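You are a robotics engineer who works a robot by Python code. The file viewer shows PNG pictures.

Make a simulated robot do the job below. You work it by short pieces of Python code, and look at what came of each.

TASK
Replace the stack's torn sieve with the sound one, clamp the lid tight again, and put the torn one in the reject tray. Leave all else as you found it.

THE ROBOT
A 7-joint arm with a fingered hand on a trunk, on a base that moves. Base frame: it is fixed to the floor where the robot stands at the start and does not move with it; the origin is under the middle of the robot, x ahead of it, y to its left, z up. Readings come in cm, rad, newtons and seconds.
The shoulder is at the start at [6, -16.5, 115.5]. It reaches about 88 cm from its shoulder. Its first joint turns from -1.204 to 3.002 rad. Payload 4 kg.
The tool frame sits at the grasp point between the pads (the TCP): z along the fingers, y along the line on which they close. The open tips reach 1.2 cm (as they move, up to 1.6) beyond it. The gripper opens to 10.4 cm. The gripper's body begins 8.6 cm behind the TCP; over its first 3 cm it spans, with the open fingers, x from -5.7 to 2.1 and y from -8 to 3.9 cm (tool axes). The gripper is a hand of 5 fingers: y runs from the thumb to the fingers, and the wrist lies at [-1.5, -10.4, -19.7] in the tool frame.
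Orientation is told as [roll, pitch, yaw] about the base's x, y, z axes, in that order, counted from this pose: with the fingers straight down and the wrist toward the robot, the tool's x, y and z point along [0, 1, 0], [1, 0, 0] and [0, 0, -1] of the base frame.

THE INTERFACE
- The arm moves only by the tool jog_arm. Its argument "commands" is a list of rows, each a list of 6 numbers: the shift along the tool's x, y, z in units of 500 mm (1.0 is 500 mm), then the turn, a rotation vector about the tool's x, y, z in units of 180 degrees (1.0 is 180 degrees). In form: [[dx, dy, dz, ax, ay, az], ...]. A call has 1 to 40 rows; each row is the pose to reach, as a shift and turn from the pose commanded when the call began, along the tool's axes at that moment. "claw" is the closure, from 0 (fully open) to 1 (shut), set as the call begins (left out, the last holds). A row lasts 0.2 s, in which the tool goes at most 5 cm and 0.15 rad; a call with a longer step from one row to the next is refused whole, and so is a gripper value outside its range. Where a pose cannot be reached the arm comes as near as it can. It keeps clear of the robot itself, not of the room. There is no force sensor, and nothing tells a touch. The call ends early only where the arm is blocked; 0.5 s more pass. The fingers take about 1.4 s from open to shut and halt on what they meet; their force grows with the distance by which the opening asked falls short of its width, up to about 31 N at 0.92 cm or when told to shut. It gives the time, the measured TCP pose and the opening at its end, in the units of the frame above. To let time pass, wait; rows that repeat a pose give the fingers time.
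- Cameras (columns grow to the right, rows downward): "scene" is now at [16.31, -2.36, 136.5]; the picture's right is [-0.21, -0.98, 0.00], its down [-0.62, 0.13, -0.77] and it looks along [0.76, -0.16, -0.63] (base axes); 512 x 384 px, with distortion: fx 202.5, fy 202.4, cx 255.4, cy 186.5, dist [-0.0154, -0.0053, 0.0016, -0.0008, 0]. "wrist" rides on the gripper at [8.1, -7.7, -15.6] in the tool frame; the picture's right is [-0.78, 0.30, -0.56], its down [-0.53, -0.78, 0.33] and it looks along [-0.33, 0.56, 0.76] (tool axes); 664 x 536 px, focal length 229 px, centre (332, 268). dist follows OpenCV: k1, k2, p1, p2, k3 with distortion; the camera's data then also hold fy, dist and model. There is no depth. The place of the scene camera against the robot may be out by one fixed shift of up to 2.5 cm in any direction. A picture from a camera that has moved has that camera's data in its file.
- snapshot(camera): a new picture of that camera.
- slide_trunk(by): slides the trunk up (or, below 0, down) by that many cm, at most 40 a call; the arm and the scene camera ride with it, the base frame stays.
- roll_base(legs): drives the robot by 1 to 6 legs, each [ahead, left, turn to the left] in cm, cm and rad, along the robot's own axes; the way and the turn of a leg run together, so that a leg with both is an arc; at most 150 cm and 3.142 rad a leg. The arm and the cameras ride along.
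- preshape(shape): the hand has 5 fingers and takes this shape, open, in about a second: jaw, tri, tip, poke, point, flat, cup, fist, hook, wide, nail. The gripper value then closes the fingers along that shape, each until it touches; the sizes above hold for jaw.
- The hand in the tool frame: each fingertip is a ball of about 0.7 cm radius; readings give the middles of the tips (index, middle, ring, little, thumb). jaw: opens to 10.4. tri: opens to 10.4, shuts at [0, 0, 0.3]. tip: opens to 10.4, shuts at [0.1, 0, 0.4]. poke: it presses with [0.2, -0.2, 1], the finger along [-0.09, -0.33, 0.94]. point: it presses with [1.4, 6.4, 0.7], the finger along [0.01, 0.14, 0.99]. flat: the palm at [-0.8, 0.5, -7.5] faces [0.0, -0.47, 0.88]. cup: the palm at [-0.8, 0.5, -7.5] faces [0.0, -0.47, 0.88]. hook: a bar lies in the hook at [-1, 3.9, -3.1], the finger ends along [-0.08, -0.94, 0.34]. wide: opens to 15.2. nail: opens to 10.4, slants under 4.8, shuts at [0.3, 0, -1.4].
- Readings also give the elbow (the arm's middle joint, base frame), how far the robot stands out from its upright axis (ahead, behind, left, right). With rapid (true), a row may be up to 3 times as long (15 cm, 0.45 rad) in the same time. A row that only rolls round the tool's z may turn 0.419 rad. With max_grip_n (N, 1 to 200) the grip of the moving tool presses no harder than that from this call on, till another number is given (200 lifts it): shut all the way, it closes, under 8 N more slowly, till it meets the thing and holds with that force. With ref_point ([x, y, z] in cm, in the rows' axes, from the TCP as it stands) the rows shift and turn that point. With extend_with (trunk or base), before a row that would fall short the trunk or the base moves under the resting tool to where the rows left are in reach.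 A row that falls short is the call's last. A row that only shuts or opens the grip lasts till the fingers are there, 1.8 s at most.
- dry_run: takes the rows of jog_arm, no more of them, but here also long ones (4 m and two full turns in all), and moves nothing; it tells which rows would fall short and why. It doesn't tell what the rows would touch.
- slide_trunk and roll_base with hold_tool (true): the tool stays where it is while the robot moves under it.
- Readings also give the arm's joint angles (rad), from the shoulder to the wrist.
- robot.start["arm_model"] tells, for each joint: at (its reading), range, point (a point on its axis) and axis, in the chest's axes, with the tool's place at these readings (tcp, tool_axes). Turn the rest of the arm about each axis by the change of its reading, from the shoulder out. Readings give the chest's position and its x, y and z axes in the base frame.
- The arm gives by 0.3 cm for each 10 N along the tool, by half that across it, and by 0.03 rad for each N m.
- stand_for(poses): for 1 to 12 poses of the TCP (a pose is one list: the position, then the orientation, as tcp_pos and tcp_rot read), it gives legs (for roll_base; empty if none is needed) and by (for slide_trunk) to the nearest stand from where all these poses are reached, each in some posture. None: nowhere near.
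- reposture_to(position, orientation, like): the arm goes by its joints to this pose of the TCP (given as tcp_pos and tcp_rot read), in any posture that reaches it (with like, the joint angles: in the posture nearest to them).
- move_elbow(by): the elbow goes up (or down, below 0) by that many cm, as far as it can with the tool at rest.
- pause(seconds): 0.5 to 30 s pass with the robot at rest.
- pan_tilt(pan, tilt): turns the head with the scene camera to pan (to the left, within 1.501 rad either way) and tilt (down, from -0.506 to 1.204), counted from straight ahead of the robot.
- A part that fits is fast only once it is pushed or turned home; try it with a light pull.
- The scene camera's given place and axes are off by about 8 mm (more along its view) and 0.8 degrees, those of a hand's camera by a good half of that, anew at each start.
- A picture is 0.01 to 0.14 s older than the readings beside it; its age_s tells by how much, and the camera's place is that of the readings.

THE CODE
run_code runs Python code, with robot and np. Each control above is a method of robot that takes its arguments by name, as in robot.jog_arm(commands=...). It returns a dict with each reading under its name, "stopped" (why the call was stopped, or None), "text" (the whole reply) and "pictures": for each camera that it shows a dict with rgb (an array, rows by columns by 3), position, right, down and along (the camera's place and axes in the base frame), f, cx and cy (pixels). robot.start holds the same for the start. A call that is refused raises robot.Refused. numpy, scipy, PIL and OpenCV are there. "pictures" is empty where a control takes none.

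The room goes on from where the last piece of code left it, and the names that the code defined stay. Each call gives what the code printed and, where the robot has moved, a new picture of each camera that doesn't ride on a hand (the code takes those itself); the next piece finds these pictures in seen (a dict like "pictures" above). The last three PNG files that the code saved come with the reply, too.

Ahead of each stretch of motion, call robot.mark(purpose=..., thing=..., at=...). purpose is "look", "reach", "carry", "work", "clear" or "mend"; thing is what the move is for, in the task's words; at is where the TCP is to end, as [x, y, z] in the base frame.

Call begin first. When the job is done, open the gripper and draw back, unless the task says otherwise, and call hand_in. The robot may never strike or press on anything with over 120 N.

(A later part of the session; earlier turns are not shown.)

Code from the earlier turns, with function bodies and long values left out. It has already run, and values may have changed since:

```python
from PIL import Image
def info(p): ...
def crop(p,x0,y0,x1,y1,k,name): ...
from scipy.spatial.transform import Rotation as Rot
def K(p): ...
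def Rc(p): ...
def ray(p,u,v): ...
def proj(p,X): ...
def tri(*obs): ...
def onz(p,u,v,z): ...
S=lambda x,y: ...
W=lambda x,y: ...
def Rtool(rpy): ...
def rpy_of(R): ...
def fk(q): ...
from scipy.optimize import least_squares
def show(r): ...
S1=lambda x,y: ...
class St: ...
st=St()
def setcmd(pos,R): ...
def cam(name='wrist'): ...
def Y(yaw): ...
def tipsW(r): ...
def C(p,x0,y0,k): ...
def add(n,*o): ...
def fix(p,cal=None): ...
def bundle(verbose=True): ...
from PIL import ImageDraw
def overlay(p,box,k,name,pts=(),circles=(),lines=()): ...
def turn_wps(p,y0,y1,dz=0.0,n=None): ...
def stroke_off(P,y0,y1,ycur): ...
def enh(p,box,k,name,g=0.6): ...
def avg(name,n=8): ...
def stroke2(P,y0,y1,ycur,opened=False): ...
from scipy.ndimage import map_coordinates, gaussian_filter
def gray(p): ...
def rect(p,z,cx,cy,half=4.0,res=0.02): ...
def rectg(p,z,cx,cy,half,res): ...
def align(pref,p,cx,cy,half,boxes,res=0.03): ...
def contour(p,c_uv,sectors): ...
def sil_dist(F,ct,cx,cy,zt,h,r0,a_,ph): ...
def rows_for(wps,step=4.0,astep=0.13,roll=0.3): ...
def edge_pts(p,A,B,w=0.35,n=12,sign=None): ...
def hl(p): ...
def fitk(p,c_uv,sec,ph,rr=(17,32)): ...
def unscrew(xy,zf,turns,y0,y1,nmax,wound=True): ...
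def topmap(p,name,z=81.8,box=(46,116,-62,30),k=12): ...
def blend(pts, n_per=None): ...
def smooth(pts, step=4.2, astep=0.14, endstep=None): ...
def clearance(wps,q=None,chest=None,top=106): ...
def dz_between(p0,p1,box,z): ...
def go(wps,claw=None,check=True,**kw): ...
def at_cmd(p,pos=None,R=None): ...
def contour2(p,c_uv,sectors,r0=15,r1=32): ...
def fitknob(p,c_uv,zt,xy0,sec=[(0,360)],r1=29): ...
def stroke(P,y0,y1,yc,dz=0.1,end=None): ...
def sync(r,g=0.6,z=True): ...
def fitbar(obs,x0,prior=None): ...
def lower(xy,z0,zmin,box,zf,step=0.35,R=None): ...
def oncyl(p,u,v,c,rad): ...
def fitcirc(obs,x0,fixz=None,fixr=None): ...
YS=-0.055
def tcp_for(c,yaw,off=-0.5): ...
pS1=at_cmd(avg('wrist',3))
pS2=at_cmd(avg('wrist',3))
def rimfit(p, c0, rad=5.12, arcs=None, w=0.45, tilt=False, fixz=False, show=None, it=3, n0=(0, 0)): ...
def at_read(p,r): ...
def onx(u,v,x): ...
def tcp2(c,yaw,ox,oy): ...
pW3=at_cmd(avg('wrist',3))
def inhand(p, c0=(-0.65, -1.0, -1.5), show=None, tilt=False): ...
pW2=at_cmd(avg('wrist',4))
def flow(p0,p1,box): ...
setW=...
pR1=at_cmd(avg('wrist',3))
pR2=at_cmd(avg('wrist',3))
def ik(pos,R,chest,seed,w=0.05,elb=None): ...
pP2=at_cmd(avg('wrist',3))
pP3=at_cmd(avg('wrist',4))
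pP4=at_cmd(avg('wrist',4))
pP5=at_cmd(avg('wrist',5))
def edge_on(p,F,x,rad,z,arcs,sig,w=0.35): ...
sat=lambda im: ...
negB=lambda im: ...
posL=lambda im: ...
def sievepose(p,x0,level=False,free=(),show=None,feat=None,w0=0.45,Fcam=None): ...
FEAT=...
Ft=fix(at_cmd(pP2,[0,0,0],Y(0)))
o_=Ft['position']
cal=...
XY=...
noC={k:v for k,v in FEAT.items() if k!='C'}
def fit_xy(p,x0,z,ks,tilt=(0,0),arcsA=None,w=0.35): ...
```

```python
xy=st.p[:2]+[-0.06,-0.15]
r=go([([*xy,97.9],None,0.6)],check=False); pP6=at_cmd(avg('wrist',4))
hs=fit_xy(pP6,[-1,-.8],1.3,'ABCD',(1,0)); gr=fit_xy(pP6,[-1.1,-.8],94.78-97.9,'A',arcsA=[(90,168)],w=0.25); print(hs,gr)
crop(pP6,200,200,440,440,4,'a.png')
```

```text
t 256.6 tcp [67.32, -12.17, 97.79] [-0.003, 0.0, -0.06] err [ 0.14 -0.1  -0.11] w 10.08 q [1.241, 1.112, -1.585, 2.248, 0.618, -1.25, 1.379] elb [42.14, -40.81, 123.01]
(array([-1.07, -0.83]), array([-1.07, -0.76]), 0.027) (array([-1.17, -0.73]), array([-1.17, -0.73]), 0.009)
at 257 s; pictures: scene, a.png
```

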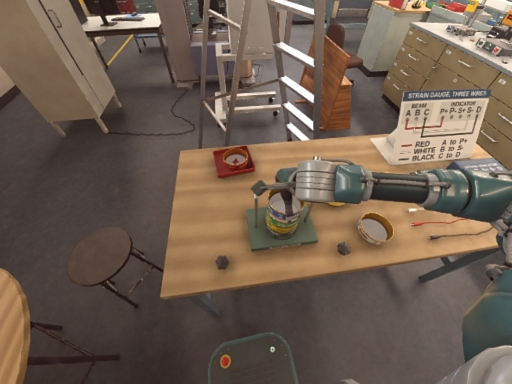

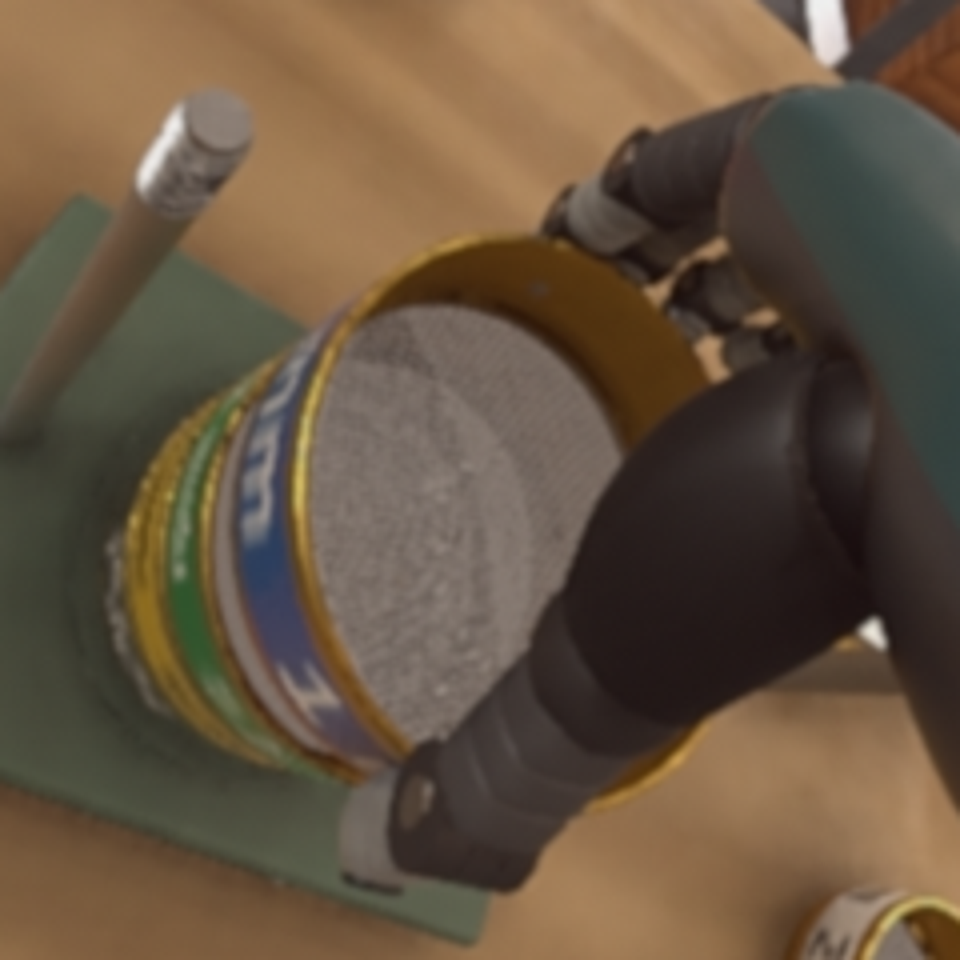

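```python
xy=st.p[:2]+[-0.08,0.0]
def lower2(xy,zs,box,zf,tol=0.17):
    p0=cam(); z=st.p[2]; tot=z
    for z1 in zs:
        r=go([([xy[0],xy[1],z1],None,0.3)],quiet=True,check=False); p1=cam(); d=dz_between(p0,p1,box,zf); tot+=d
        print('cmd',round(z1,2),'read',r['tcp_pos'],r['tcp_rot'],'moved',d,'of',round(z1-z,2),'held',fit_xy(p1,[-1,-.8],1.3,'ABCD')[0])
        if d>(z1-z)+tol: return tot
        p0=p1;z=z1
zc=lower2(xy,[97.3,96.9,96.5,96.2],(228,198,272,258),102.9); print(zc)
pP7=at_cmd(avg('wrist',4)); crop(pP7,200,170,440,440,3.6,'a.png'); sP7=avg('scene',6); enh(sP7,(245,165,325,250),11,'b.png',0.9)
```

```text
cmd 97.3 read [67.26, -12.12, 97.33] [-0.003, -0.002, -0.06] moved -0.593 of -0.6 held [-1.02 -0.84]
cmd 96.9 read [67.15, -12.08, 96.84] [-0.003, 0.0, -0.06] moved -0.488 of -0.4 held [-1.03 -0.84]
cmd 96.5 read [67.18, -11.97, 96.69] [-0.004, -0.004, -0.06] moved -0.273 of -0.4 held [-1.02 -0.8 ]
cmd 96.2 read [67.28, -11.91, 96.53] [-0.002, -0.007, -0.056] moved -0.093 of -0.3 held [-1.05 -0.82]
96.453
at 260 s; pictures: scene, a.png, b.png
```

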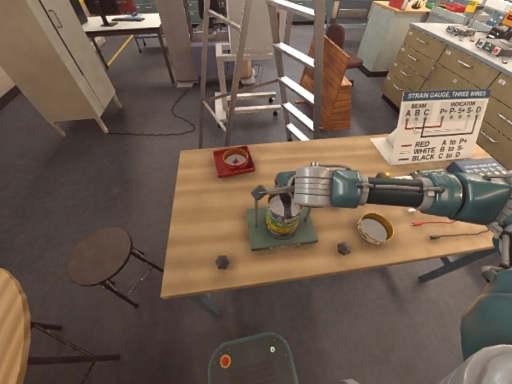

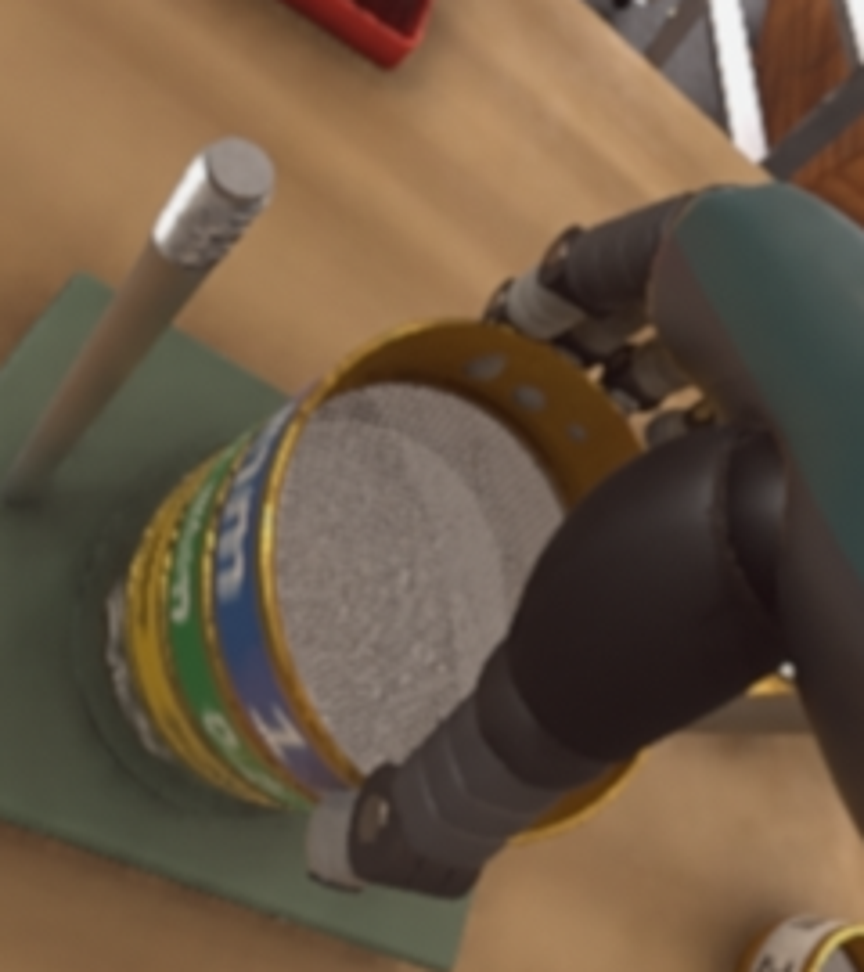

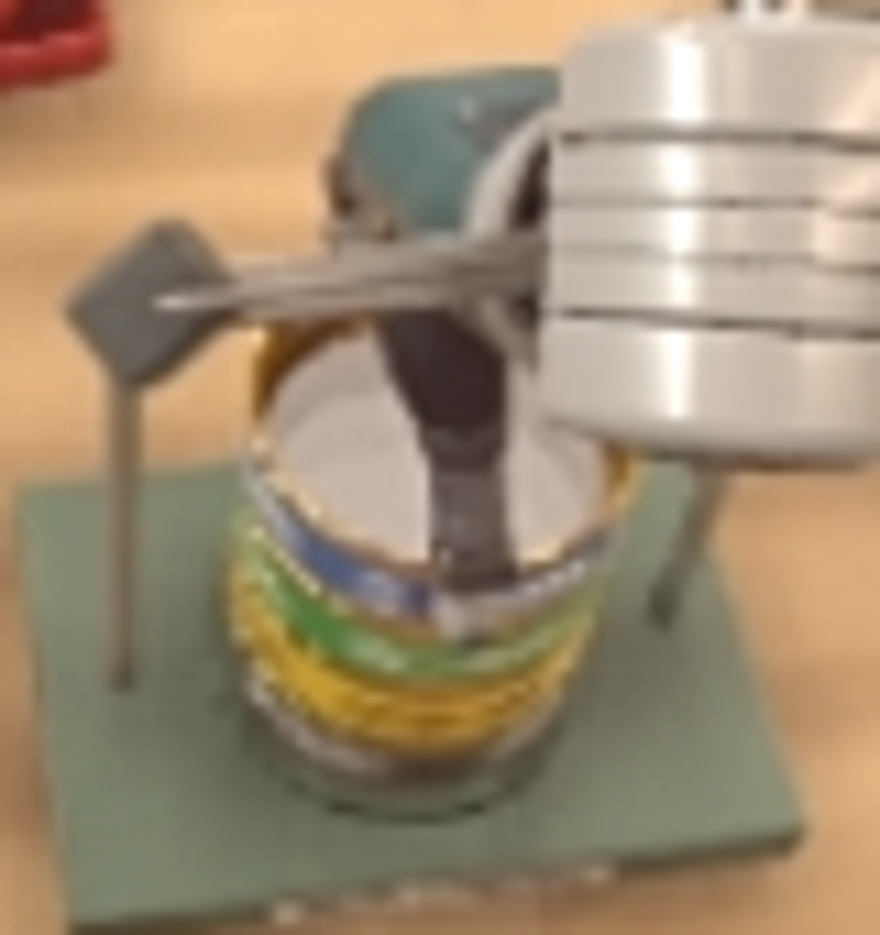

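```python
robot.mark(purpose='clear',thing='sound sieve',at=[67.1,-12,101])
r=go([([*st.p[:2],96.55],None)]*5,claw=0.06,check=False); print(r['fingertips'])
r=go([([67.08,-12.02,101.0],None,2.3)],check=False); pQ1=at_cmd(avg('wrist',4))
print(sievepose(pQ1,[-1,-.8,-3.05],feat=noC),sievepose(pR1,[-1,-.8,-3.05],feat=noC)); print(fit_xy(pQ1,[-1,-.8],-3.07,'ABD'),flow(pR1,pQ1,(220,244,250,274)))
a_=np.hstack([p['rgb'][235:410,210:370] for p in (pR1,pQ1)]); Image.fromarray(a_).resize((320*4,175*4),Image.BICUBIC).save('a.png')
```

```text
t 261.3 tcp [67.18, -12.11, 96.53] [0.001, -0.002, -0.054] err [ 0.08 -0.04 -0.02] w 14.73 q [1.211, 1.107, -1.592, 2.234, 0.581, -1.23, 1.389] elb [42.29, -40.75, 122.75]
[[0.48, 7.76, -1.05], [-1.08, 7.79, -0.98], [-2.67, 7.95, -1.24], [-4.4, 7.28, -3.19], [0.13, -8.38, -1.57]]
t 262.3 tcp [67.18, -11.99, 101.0] [0.001, -0.002, -0.054] err [0.1  0.03 0.  ] w 14.32 q [1.304, 1.127, -1.553, 2.281, 0.702, -1.292, 1.349] elb [42.15, -41.11, 124.4]
{'rim': array([-0.95, -0.83, -3.25]), 'tilt': array([ 0.2, -0.2]), 'skirt': array([-0.94, -0.82, -7.25]), 'res': 0.01, 'par': None} {'rim': array([-0.96, -0.84, -3.26]), 'tilt': array([ 0. , -0.2]), 'skirt': array([-0.95, -0.84, -7.26]), 'res': 0.01, 'par': None}
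(array([-1.02, -0.81]), array([-1.02, -0.81]), 0.019) [0.22 0.87]
at 262 s; pictures: scene, a.png
```

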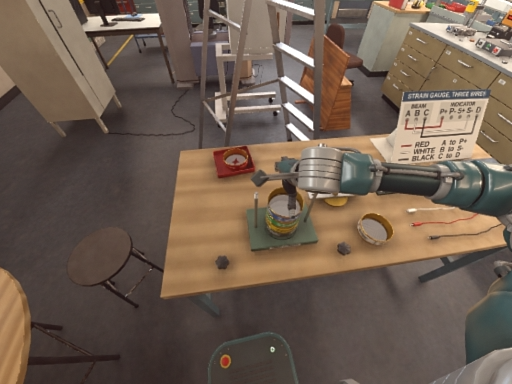

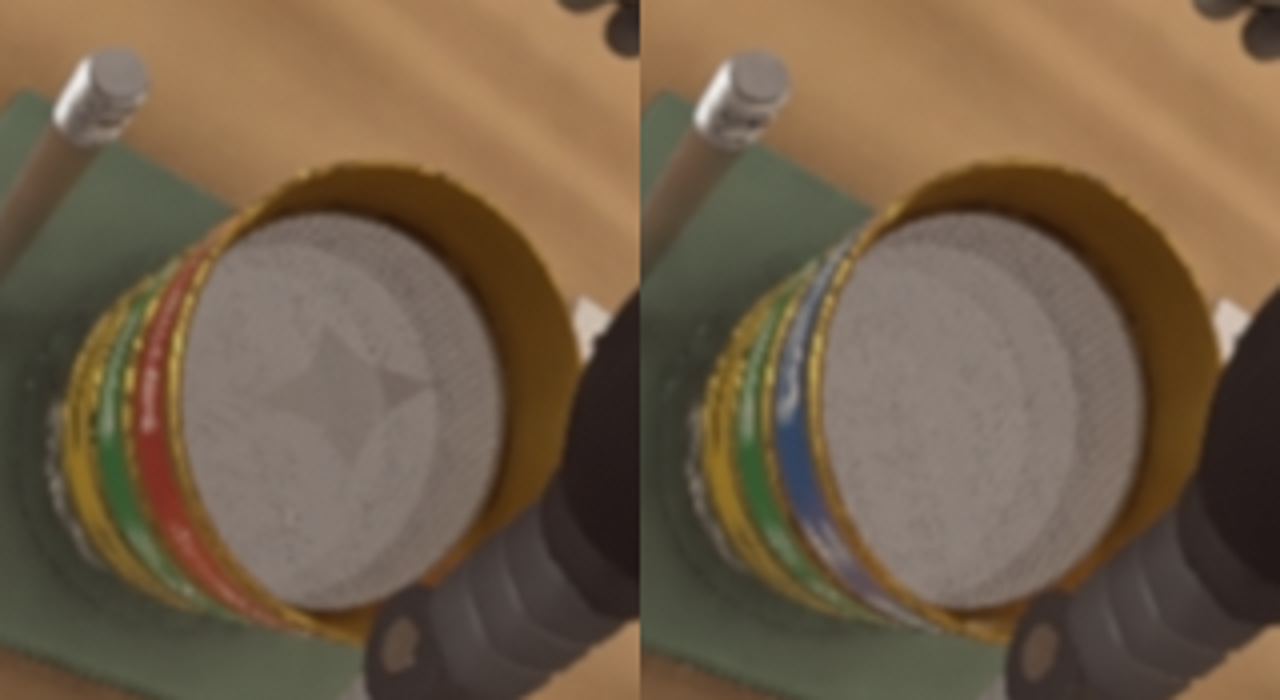

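```python
WC=setW['p'][:2]+(Y(YS)@[-0.96,-1.15,0])[:2]; g3=tcp2(WC,YS,-0.8,-1.05)
robot.mark(purpose='reach',thing='top sieve',at=[*g3,84.45])
wps=smooth([[*st.p,YS],[st.p[0],st.p[1],107,YS],[63,-32,106.5,YS],[*g3,98,YS],[*g3,89,YS]]); clearance(wps,top=103.5)
r=go(wps,astep=0.15); sync(r,0.5); pV1=at_cmd(avg('wrist',3))
c_=fit_xy(pV1,[-1.05,-.8],86.0-st.p[2],'ABD',w=0.5); print(c_,rimfit(pV1,[*WC,86],rad=5.2,arcs=[(-100,170)],fixz=True),WC)
overlay(pV1,(200,200,440,440),4,'a.png',circles=[([*WC,86],5.2)])
```

```text
min axis distance 18.3 at 0 ik err 0.01 joint margin 0.19 end q [ 1.23  1.69 -1.91  1.81  0.97 -0.3   0.62] elbow [ 24.12 -45.72 128.77]
t 265.2 tcp [59.81, -42.69, 89.04] [0.003, -0.002, -0.054] err [ 0.25 -0.02  0.04] w 14.32 q [1.175, 1.7, -1.841, 1.82, 0.991, -0.311, 0.606] elb [23.93, -45.11, 128.56]
(array([-1.41, -0.91]), array([-1.41, -0.91]), 0.038) (array([ 58.22, -43.32,  86.  ,   0.  ,   0.  ]), 0.031) [ 58.47 -43.41]
at 265 s; pictures: scene, a.png
```

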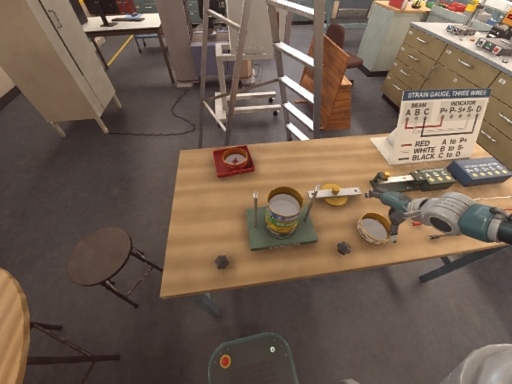

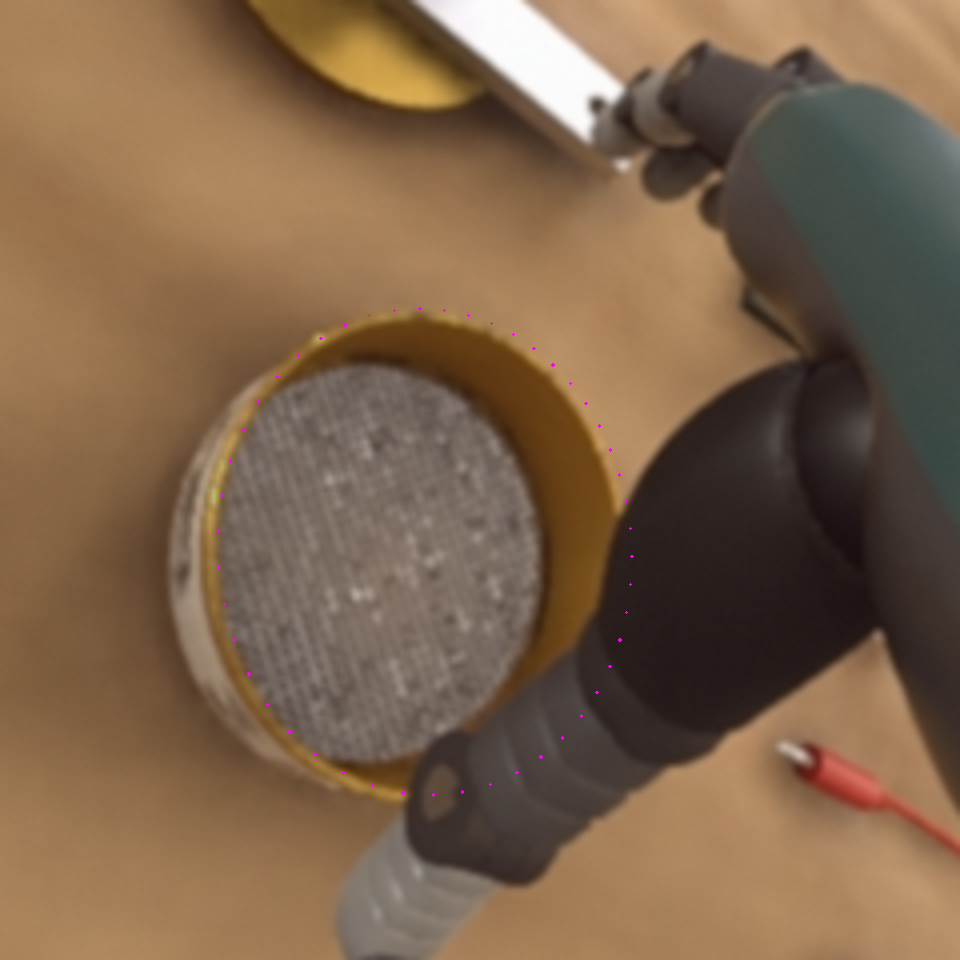

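```python
xy=st.p[:2]+[-0.42,-0.04]
r=go([([*xy,87.5],Y(YS)),([*xy,84.42],Y(YS),1.3)],check=False); pV2=at_cmd(avg('wrist',3)); print(fit_xy(pV2,[-1,-.8],1.58,'ABCD'))
r=go([(st.p,None)],claw=1.0,max_grip_n=16); print(r['fingertips']); pV3=at_cmd(avg('wrist',3))
robot.mark(purpose='carry',thing='top sieve',at=[67.1,-11.9,99.7])
r=go([(st.p+[0,0,1.5],None,0.4)],check=False); print(r['fingertips']); pV4=at_cmd(avg('wrist',4))
for p in (pV2,pV3,pV4): print(sievepose(p,[-1,-.85,1.4],w0=0.35))
a_=np.hstack([p['rgb'][240:440,240:400] for p in (pV2,pV3,pV4)]); Image.fromarray(a_).resize((480*3,200*3),Image.BICUBIC).save('a.png')
```

```text
t 266.6 tcp [59.45, -42.74, 84.46] [0.001, -0.002, -0.054] err [ 0.19 -0.02  0.04] w 14.32 q [1.178, 1.611, -1.984, 1.733, 0.628, -0.204, 0.979] elb [26.73, -45.32, 127.34]
(array([-0.89, -0.78]), array([-0.89, -0.78]), 0.036)
t 269.1 tcp [59.45, -42.74, 84.47] [0.001, -0.002, -0.054] err [ 0.19 -0.02  0.05] w 11.39 q [1.178, 1.613, -1.983, 1.733, 0.632, -0.204, 0.976] elb [26.75, -45.55, 127.26]
[[0.56, 5.47, 0.41], [-1.07, 4.56, 0.44], [-2.7, 4.4, -0.05], [-4.37, 5.25, -1.62], [-0.04, -7.82, -0.91]]
t 270.4 tcp [59.48, -42.6, 86.09] [0.002, 0.003, -0.052] err [0.22 0.12 0.17] w 10.6 q [1.161, 1.646, -1.916, 1.77, 0.798, -0.241, 0.805] elb [25.6, -45.64, 127.52]
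[[0.63, 4.14, 0.68], [-1.14, 3.89, 0.39], [-2.7, 4.4, -0.05], [-4.31, 4.6, -1.28], [0.06, -6.48, -0.17]]
{'rim': array([-0.64, -0.75,  0.97]), 'tilt': array([-3.2, -1.7]), 'skirt': array([-0.53, -0.98, -3.03]), 'res': 0.019, 'par': None}
{'rim': array([-1.08, -0.79,  0.94]), 'tilt': array([-3.4, -1.6]), 'skirt': array([-0.97, -1.03, -3.05]), 'res': 0.013, 'par': None}
{'rim': array([-1.06, -0.97,  1.11]), 'tilt': array([-0.4,  2.9]), 'skirt': array([-1.26, -0.99, -2.88]), 'res': 0.068, 'par': None}
at 270 s; pictures: scene, a.png
```

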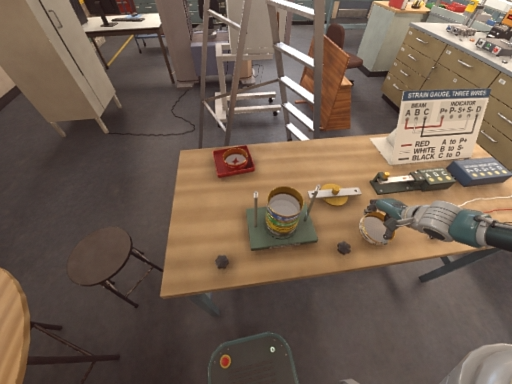

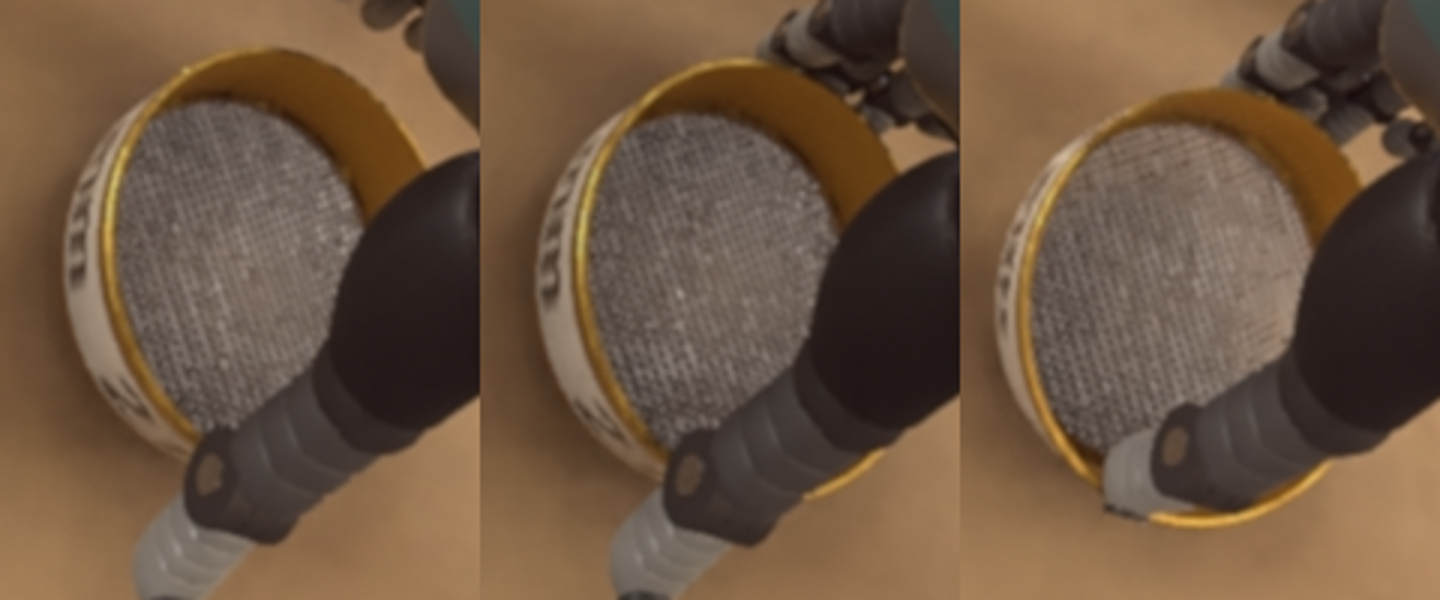

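```python
sV=avg('scene',8); enh(sV,(345,195,410,255),15,'b.png',0.8)
for x0 in ([-1.6,-.8,0.2],[-1.3,-.9,0.0],[-1.9,-.7,0.5]): print(sievepose(pV4,x0,w0=0.6,feat=noC,show='a.png'))
print(robot.snapshot(camera='wrist').get('fingertips'))
```

```text
{'rim': array([-1.65, -0.99, -0.04]), 'tilt': array([-1.8, -8.6]), 'skirt': array([-1.05, -1.11, -4.  ]), 'res': 0.028, 'par': None}
{'rim': array([-1.83, -0.86,  0.43]), 'tilt': array([-1.9, -7.5]), 'skirt': array([-1.31, -1.  , -3.54]), 'res': 0.033, 'par': None}
{'rim': array([-1.75, -0.93, -0.01]), 'tilt': array([ 0.5, -8.1]), 'skirt': array([-1.19, -0.89, -3.97]), 'res': 0.044, 'par': None}
None
at 270 s; pictures: b.png, a.png
```

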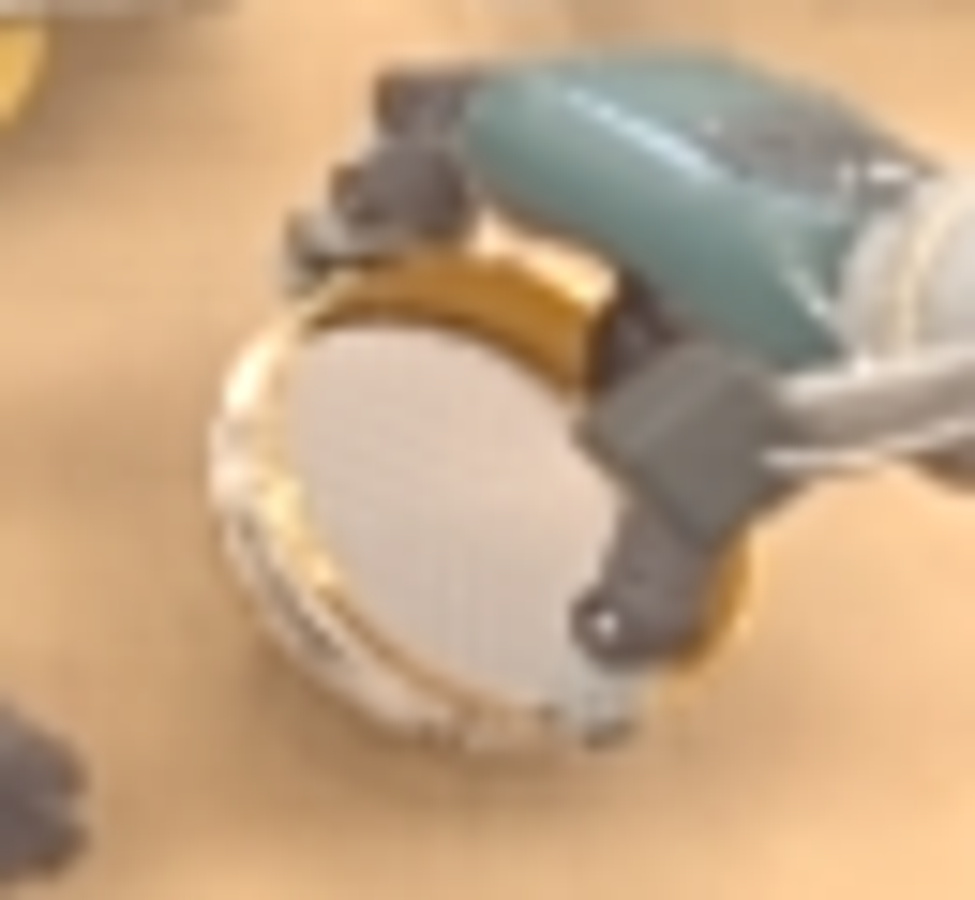

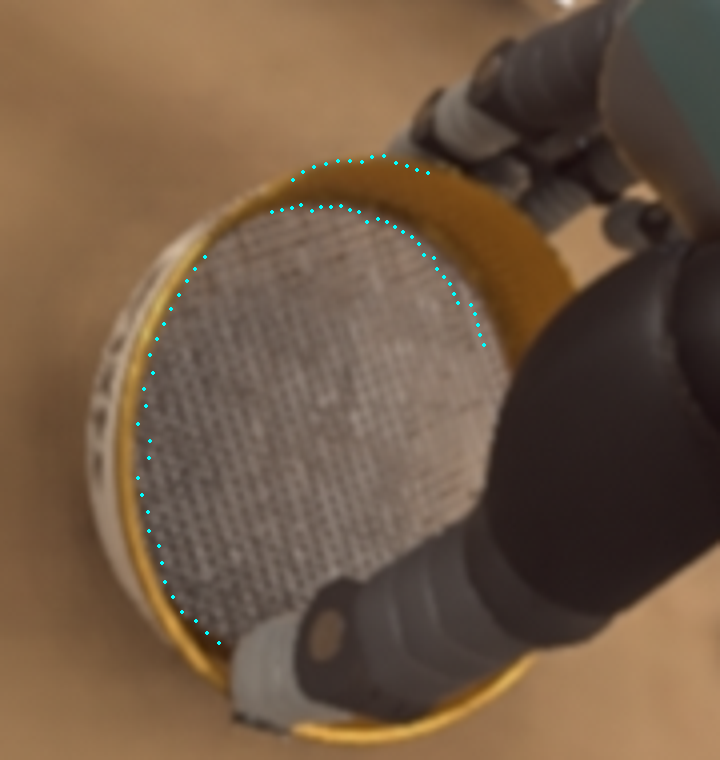

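```python
robot.mark(purpose='mend',thing='top sieve',at=[58.6,-42.7,84.7])
r=go([(st.p,None)]*6,claw=0.05,check=False); print(r['fingertips']); pV5=at_cmd(avg('wrist',3))
z_=86.0-st.p[2]
print(sievepose(pV5,[-1.6,-.8,z_],w0=0.7,feat=noC,show='a.png'))
crop(pV5,200,200,440,460,3.6,'b.png')
```

```text
t 273.1 tcp [59.19, -42.73, 85.74] [0.002, 0.001, -0.052] err [-0.07 -0.01 -0.18] w 14.41 q [1.164, 1.646, -1.93, 1.768, 0.759, -0.232, 0.84] elb [25.6, -45.64, 127.52]
[[0.59, 7.92, -1.03], [-1.12, 7.93, -0.91], [-2.77, 7.98, -1.38], [-4.57, 7.49, -3.4], [-0.03, -7.97, -1.1]]
{'rim': array([-1.52, -1.27, -1.76]), 'tilt': array([-8.8, -4.5]), 'skirt': array([-1.21, -1.89, -5.7 ]), 'res': 0.061, 'par': None}
at 273 s; pictures: scene, a.png, b.png
```

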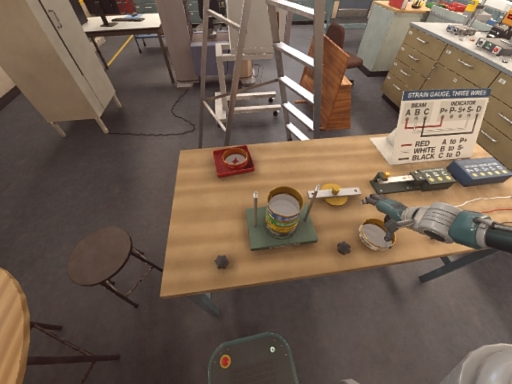

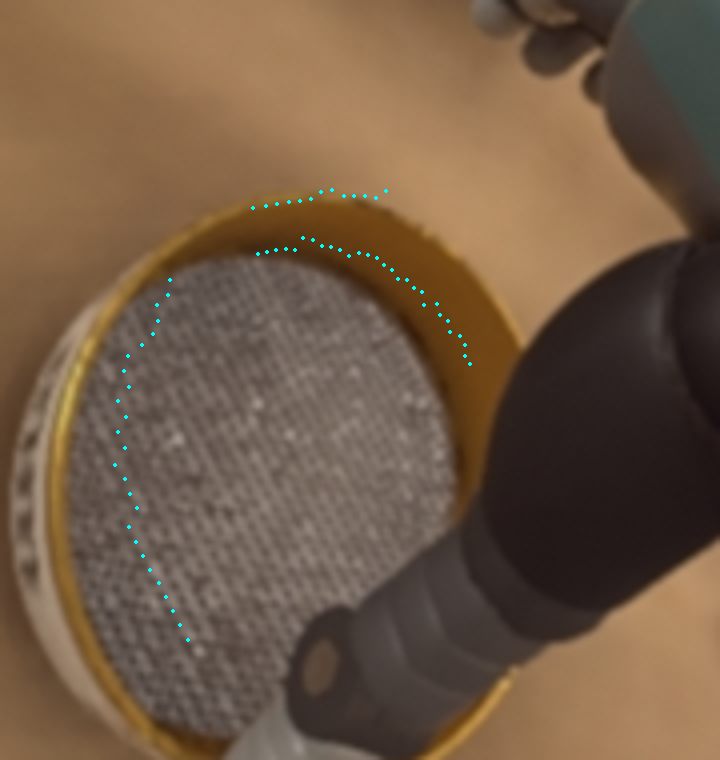

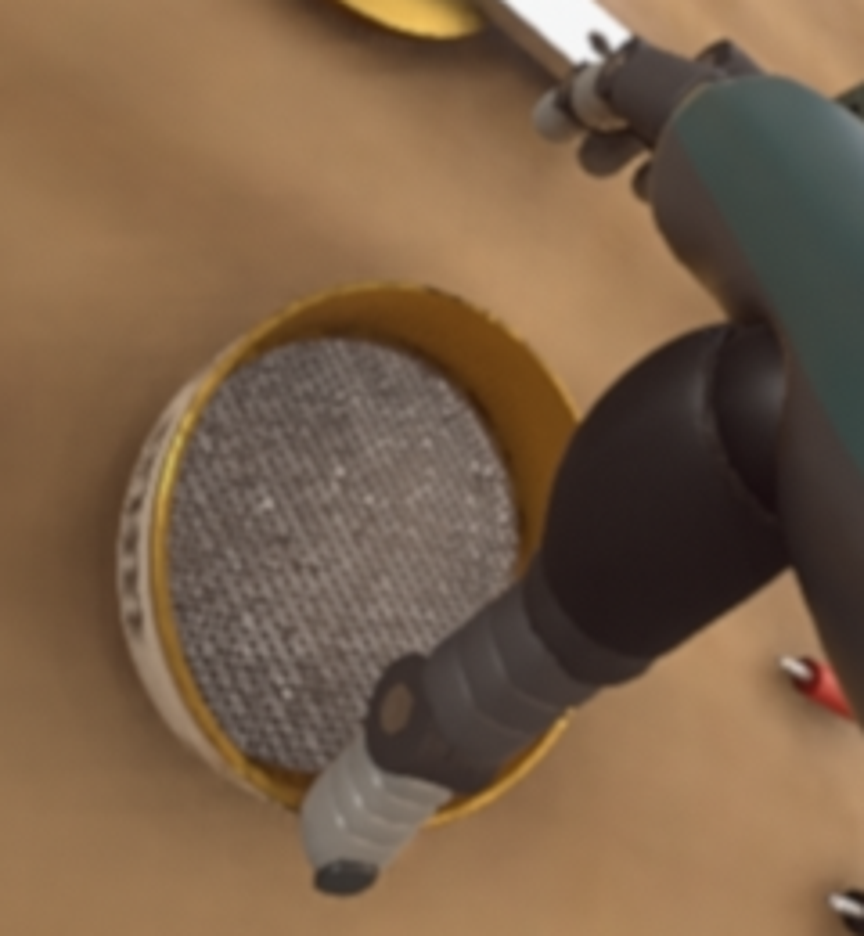

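```python
sp_=sievepose(pV5,[-3.2,-.5,0.1],w0=0.7,feat=noC,show='a.png',level=True); print(sp_)
c_=fit_xy(pV5,sp_['rim'][:2],86.0-st.p[2],'ABD',w=0.4); print(c_)
assert c_[2]<0.05
d=Rot.from_euler('z',YS).as_matrix()[:2,:2]@(c_[0]-np.array([-0.92,-0.85])); xy=st.p[:2]+d; print(xy)
r=go([(st.p+[-0.3,0,0.5],None),([*xy,86.4],Y(YS),1.0),([*xy,84.72],Y(YS),0.9)],check=False); pV6=at_cmd(avg('wrist',3)); print(fit_xy(pV6,[-.92,-.85],1.28,'ABD'),r['fingertips'])
r=go([(st.p,None)],claw=1.0,max_grip_n=16); print(r['fingertips'])
r=robot.pause(seconds=0.8); print(r['fingertips'],r['grip_width'],r['tcp_pos']); pV7=at_cmd(avg('wrist',3)); print(fit_xy(pV7,[-.92,-.85],1.28,'ABD'))
a_=np.hstack([p['rgb'][240:440,240:400] for p in (pV6,pV7)]); Image.fromarray(a_).resize((320*4,200*4),Image.BICUBIC).save('b.png')
```

```text
{'rim': array([-2.88, -0.3 , -0.22]), 'tilt': array([-0.,  0.]), 'skirt': array([-2.88, -0.3 , -4.22]), 'res': 0.02, 'par': None}
(array([-3.02, -0.23]), array([-3.02, -0.23]), 0.034)
[ 57.2  -41.98]
t 274.4 tcp [57.09, -41.96, 84.5] [0.003, 0.0, -0.054] err [-0.11  0.02 -0.22] w 14.41 q [1.241, 1.663, -2.068, 1.803, 0.476, -0.218, 1.105] elb [24.92, -45.77, 128.2]
(array([-0.73, -0.95]), array([-0.73, -0.95]), 0.046) [[0.59, 7.92, -1.03], [-1.12, 7.93, -0.91], [-2.77, 7.98, -1.38], [-4.57, 7.49, -3.4], [-0.03, -7.97, -1.1]]
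t 277.6 tcp [57.1, -41.9, 84.56] [0.001, 0.007, -0.054] err [-0.1   0.08 -0.16] w 11.2 q [1.232, 1.663, -2.056, 1.805, 0.503, -0.223, 1.079] elb [24.72, -45.14, 127.5]
[[0.58, 4.9, 0.57], [-1.11, 4.58, 0.41], [-2.64, 4.44, 0.03], [-4.12, 4.56, -1.3], [0.06, -7.2, -0.56]]
[[0.56, 4.97, 0.55], [-1.11, 4.58, 0.41], [-2.64, 4.44, 0.03], [-4.12, 4.56, -1.3], [0.18, -7.13, -0.44]] 11.23 [57.14, -41.88, 84.58]
(array([-1.04, -1.  ]), array([-1.04, -1.  ]), 0.033)
at 278 s; pictures: scene, a.png, b.png
```

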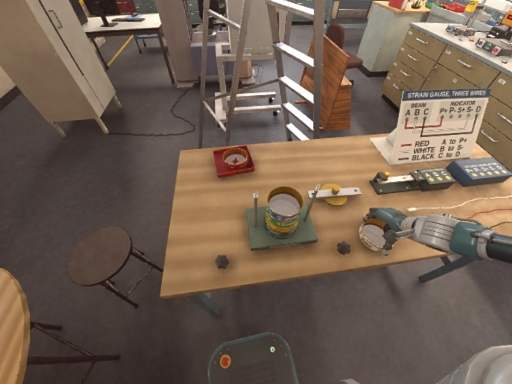

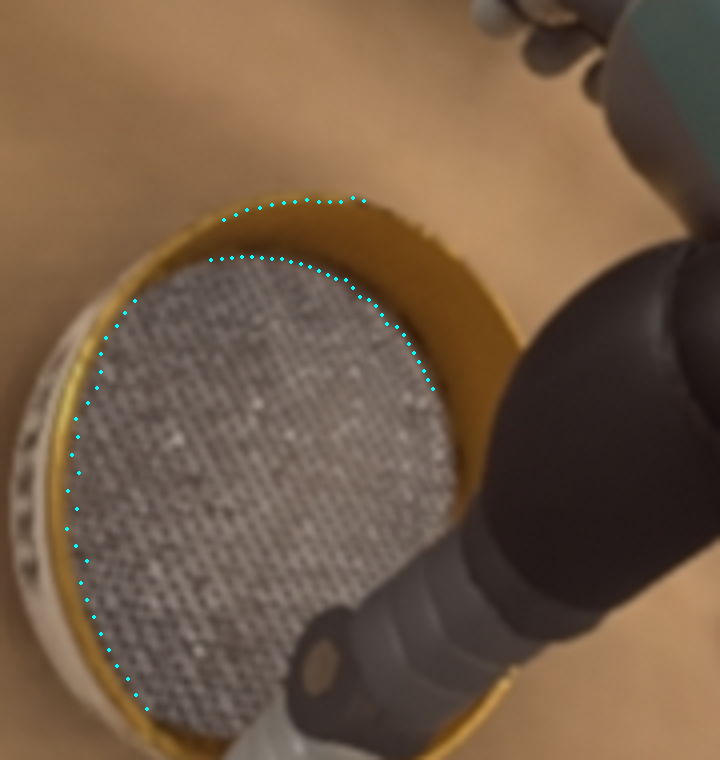

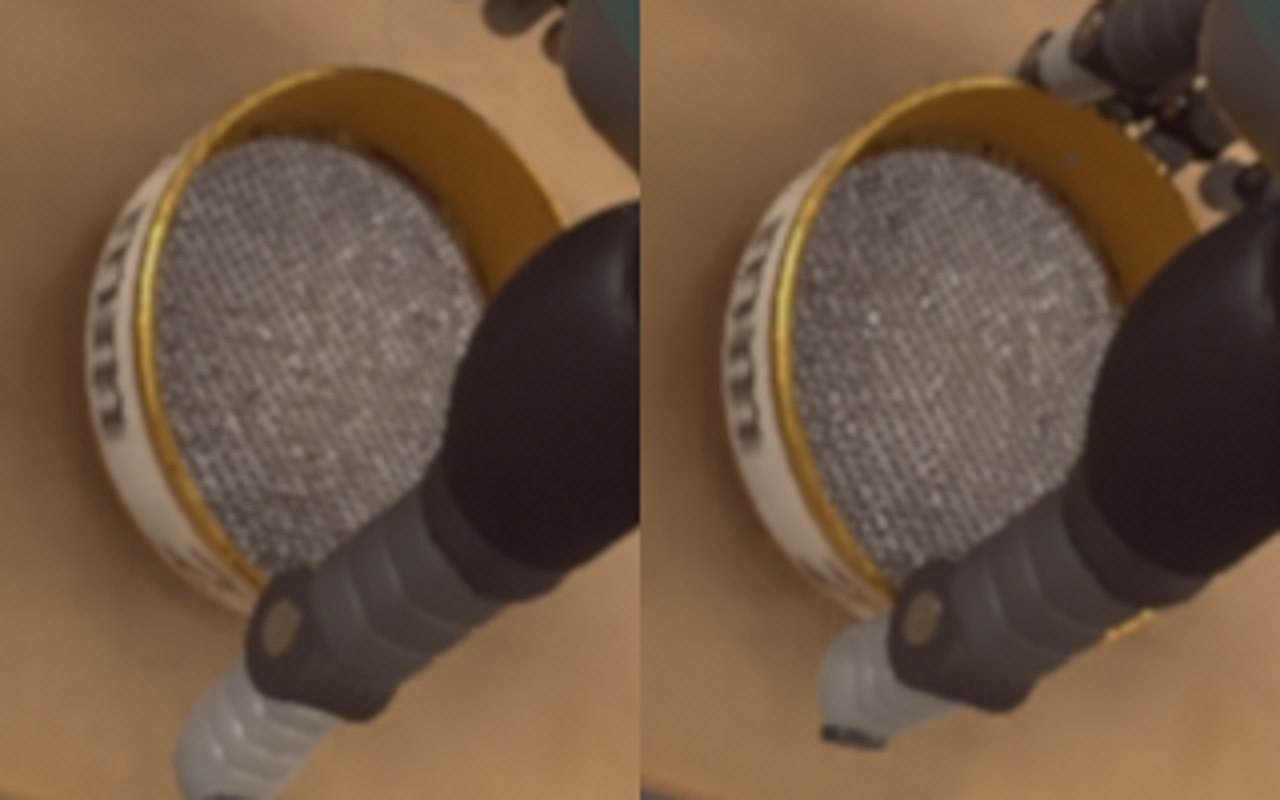

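```python
robot.mark(purpose='carry',thing='top sieve',at=[67.1,-11.9,99.8])
r=go([(st.p+[0,0,0.9],None,0.23)],check=False); print(r['fingertips']); pV8=at_cmd(avg('wrist',4))
for p in (pV7,pV8): print(sievepose(p,[-1,-.95,1.3],w0=0.35))
print(flow(pV7,pV8,(261,298,272,352)))
a_=np.hstack([p['rgb'][240:440,240:400] for p in (pV7,pV8)]); Image.fromarray(a_).resize((320*4,200*4),Image.BICUBIC).save('b.png')
```

```text
t 279.4 tcp [57.25, -42.12, 85.48] [0.002, 0.0, -0.054] err [ 0.05 -0.14 -0.14] w 10.98 q [1.206, 1.684, -2.007, 1.824, 0.571, -0.23, 1.009] elb [24.2, -45.23, 128.21]
[[0.62, 4.73, 0.6], [-1.18, 4.31, 0.43], [-2.64, 4.44, 0.03], [-4.12, 4.56, -1.3], [-0.06, -7.42, -0.75]]
{'rim': array([-0.85, -0.92,  0.69]), 'tilt': array([-3.1, -1.7]), 'skirt': array([-0.73, -1.14, -3.31]), 'res': 0.017, 'par': None}
{'rim': array([-1.16, -1.02,  0.56]), 'tilt': array([-2.1, -2.3]), 'skirt': array([-1.  , -1.17, -3.43]), 'res': 0.018, 'par': None}
[-1.67  5.04]
at 279 s; pictures: scene, b.png
```

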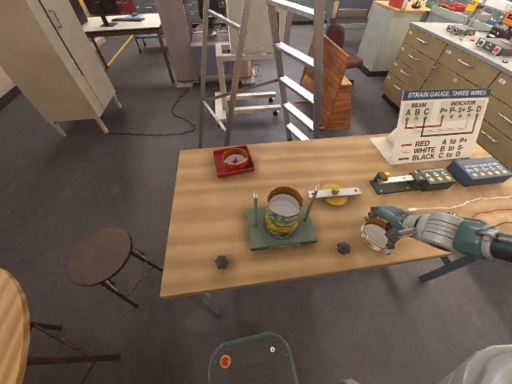

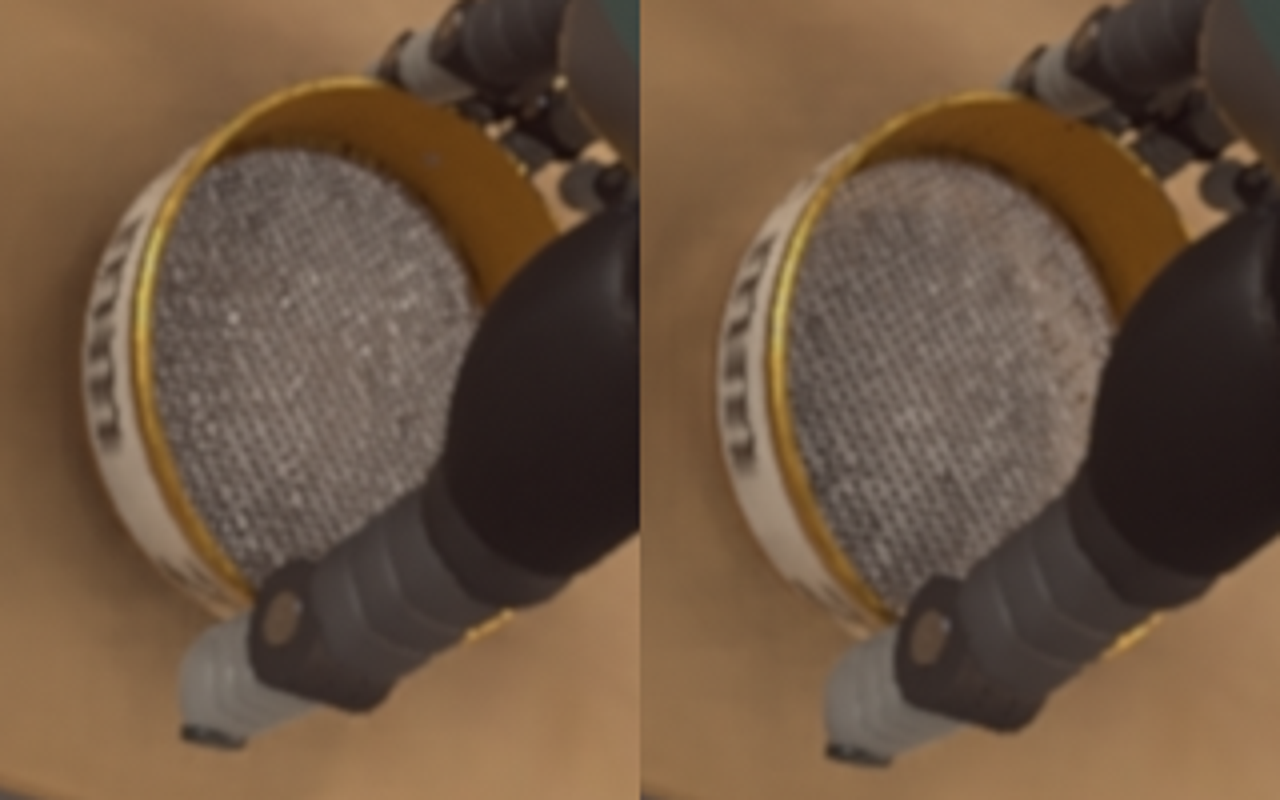

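```python
r=go([(st.p,None)]*4,claw=1.0,max_grip_n=22,check=False); print(r['fingertips']); pV9=at_cmd(avg('wrist',4))
print(sievepose(pV9,[-1.2,-.95,1.1],w0=0.35),flow(pV8,pV9,(259,300,272,358)))
a_=np.hstack([p['rgb'][240:440,240:400] for p in (pV8,pV9)]); Image.fromarray(a_).resize((320*4,200*4),Image.BICUBIC).save('b.png')
```

```text
t 280.5 tcp [57.24, -42.11, 85.47] [0.004, 0.0, -0.054] err [ 0.04 -0.13 -0.15] w 10.9 q [1.206, 1.684, -2.007, 1.824, 0.569, -0.23, 1.009] elb [24.2, -45.23, 128.21]
[[0.65, 4.49, 0.57], [-1.09, 4.48, 0.47], [-2.73, 4.31, 0.0], [-4.33, 4.28, -1.35], [0.19, -7.08, -0.41]]
{'rim': array([-0.85, -0.93,  0.34]), 'tilt': array([ 1.5, -3.6]), 'skirt': array([-0.59, -0.82, -3.65]), 'res': 0.022, 'par': None} [-0.8   2.63]
at 281 s; pictures: scene, b.png
```

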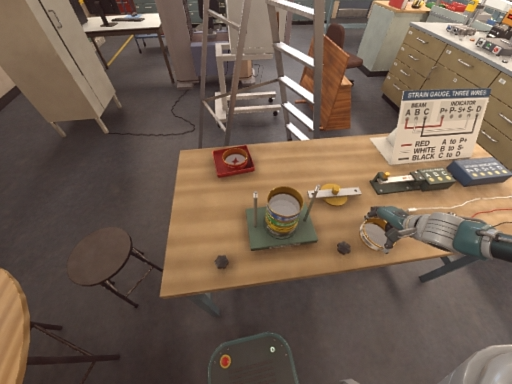

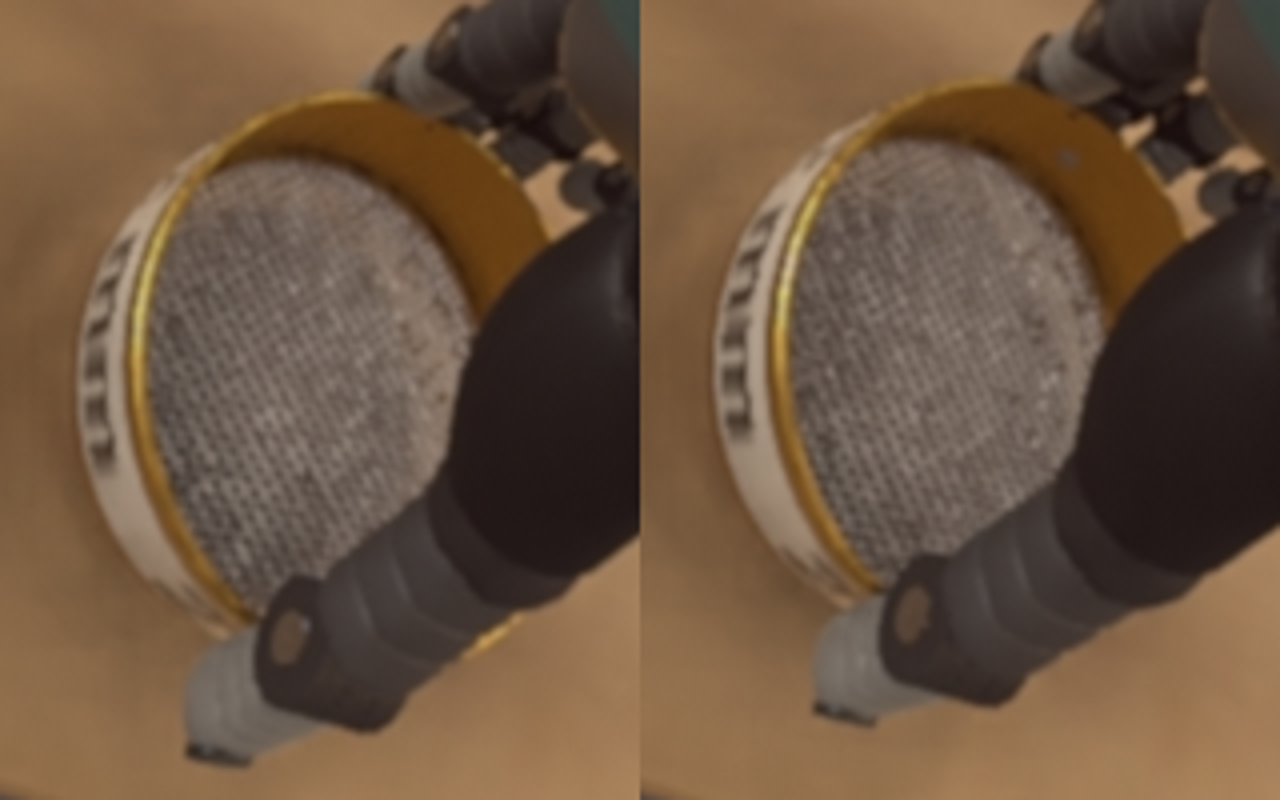

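```python
r=go([(st.p+[0,0,1.0],None,0.15)],check=False); print(r['fingertips']); pV10=at_cmd(avg('wrist',4))
print(sievepose(pV10,[-1.0,-.95,0.8],w0=0.35),flow(pV9,pV10,(259,292,274,352)))
a_=np.hstack([p['rgb'][240:440,240:400] for p in (pV9,pV10)]); Image.fromarray(a_).resize((320*4,200*4),Image.BICUBIC).save('b.png')
sV=avg('scene',8); enh(sV,(345,200,410,260),15,'a.png',0.8)
```

```text
t 282.2 tcp [57.32, -42.0, 86.53] [0.004, 0.0, -0.054] err [ 0.12 -0.02 -0.09] w 10.07 q [1.169, 1.703, -1.946, 1.841, 0.663, -0.243, 0.916] elb [23.58, -45.36, 128.4]
[[0.65, 4.49, 0.57], [-1.1, 4.63, 0.49], [-2.64, 4.3, 0.09], [-4.33, 4.28, -1.35], [0.11, -6.93, -0.23]]
{'rim': array([-0.88, -0.9 ,  0.47]), 'tilt': array([ 1. , -3.7]), 'skirt': array([-0.63, -0.83, -3.52]), 'res': 0.017, 'par': None} [-0.18  0.21]
at 282 s; pictures: scene, b.png, a.png
```

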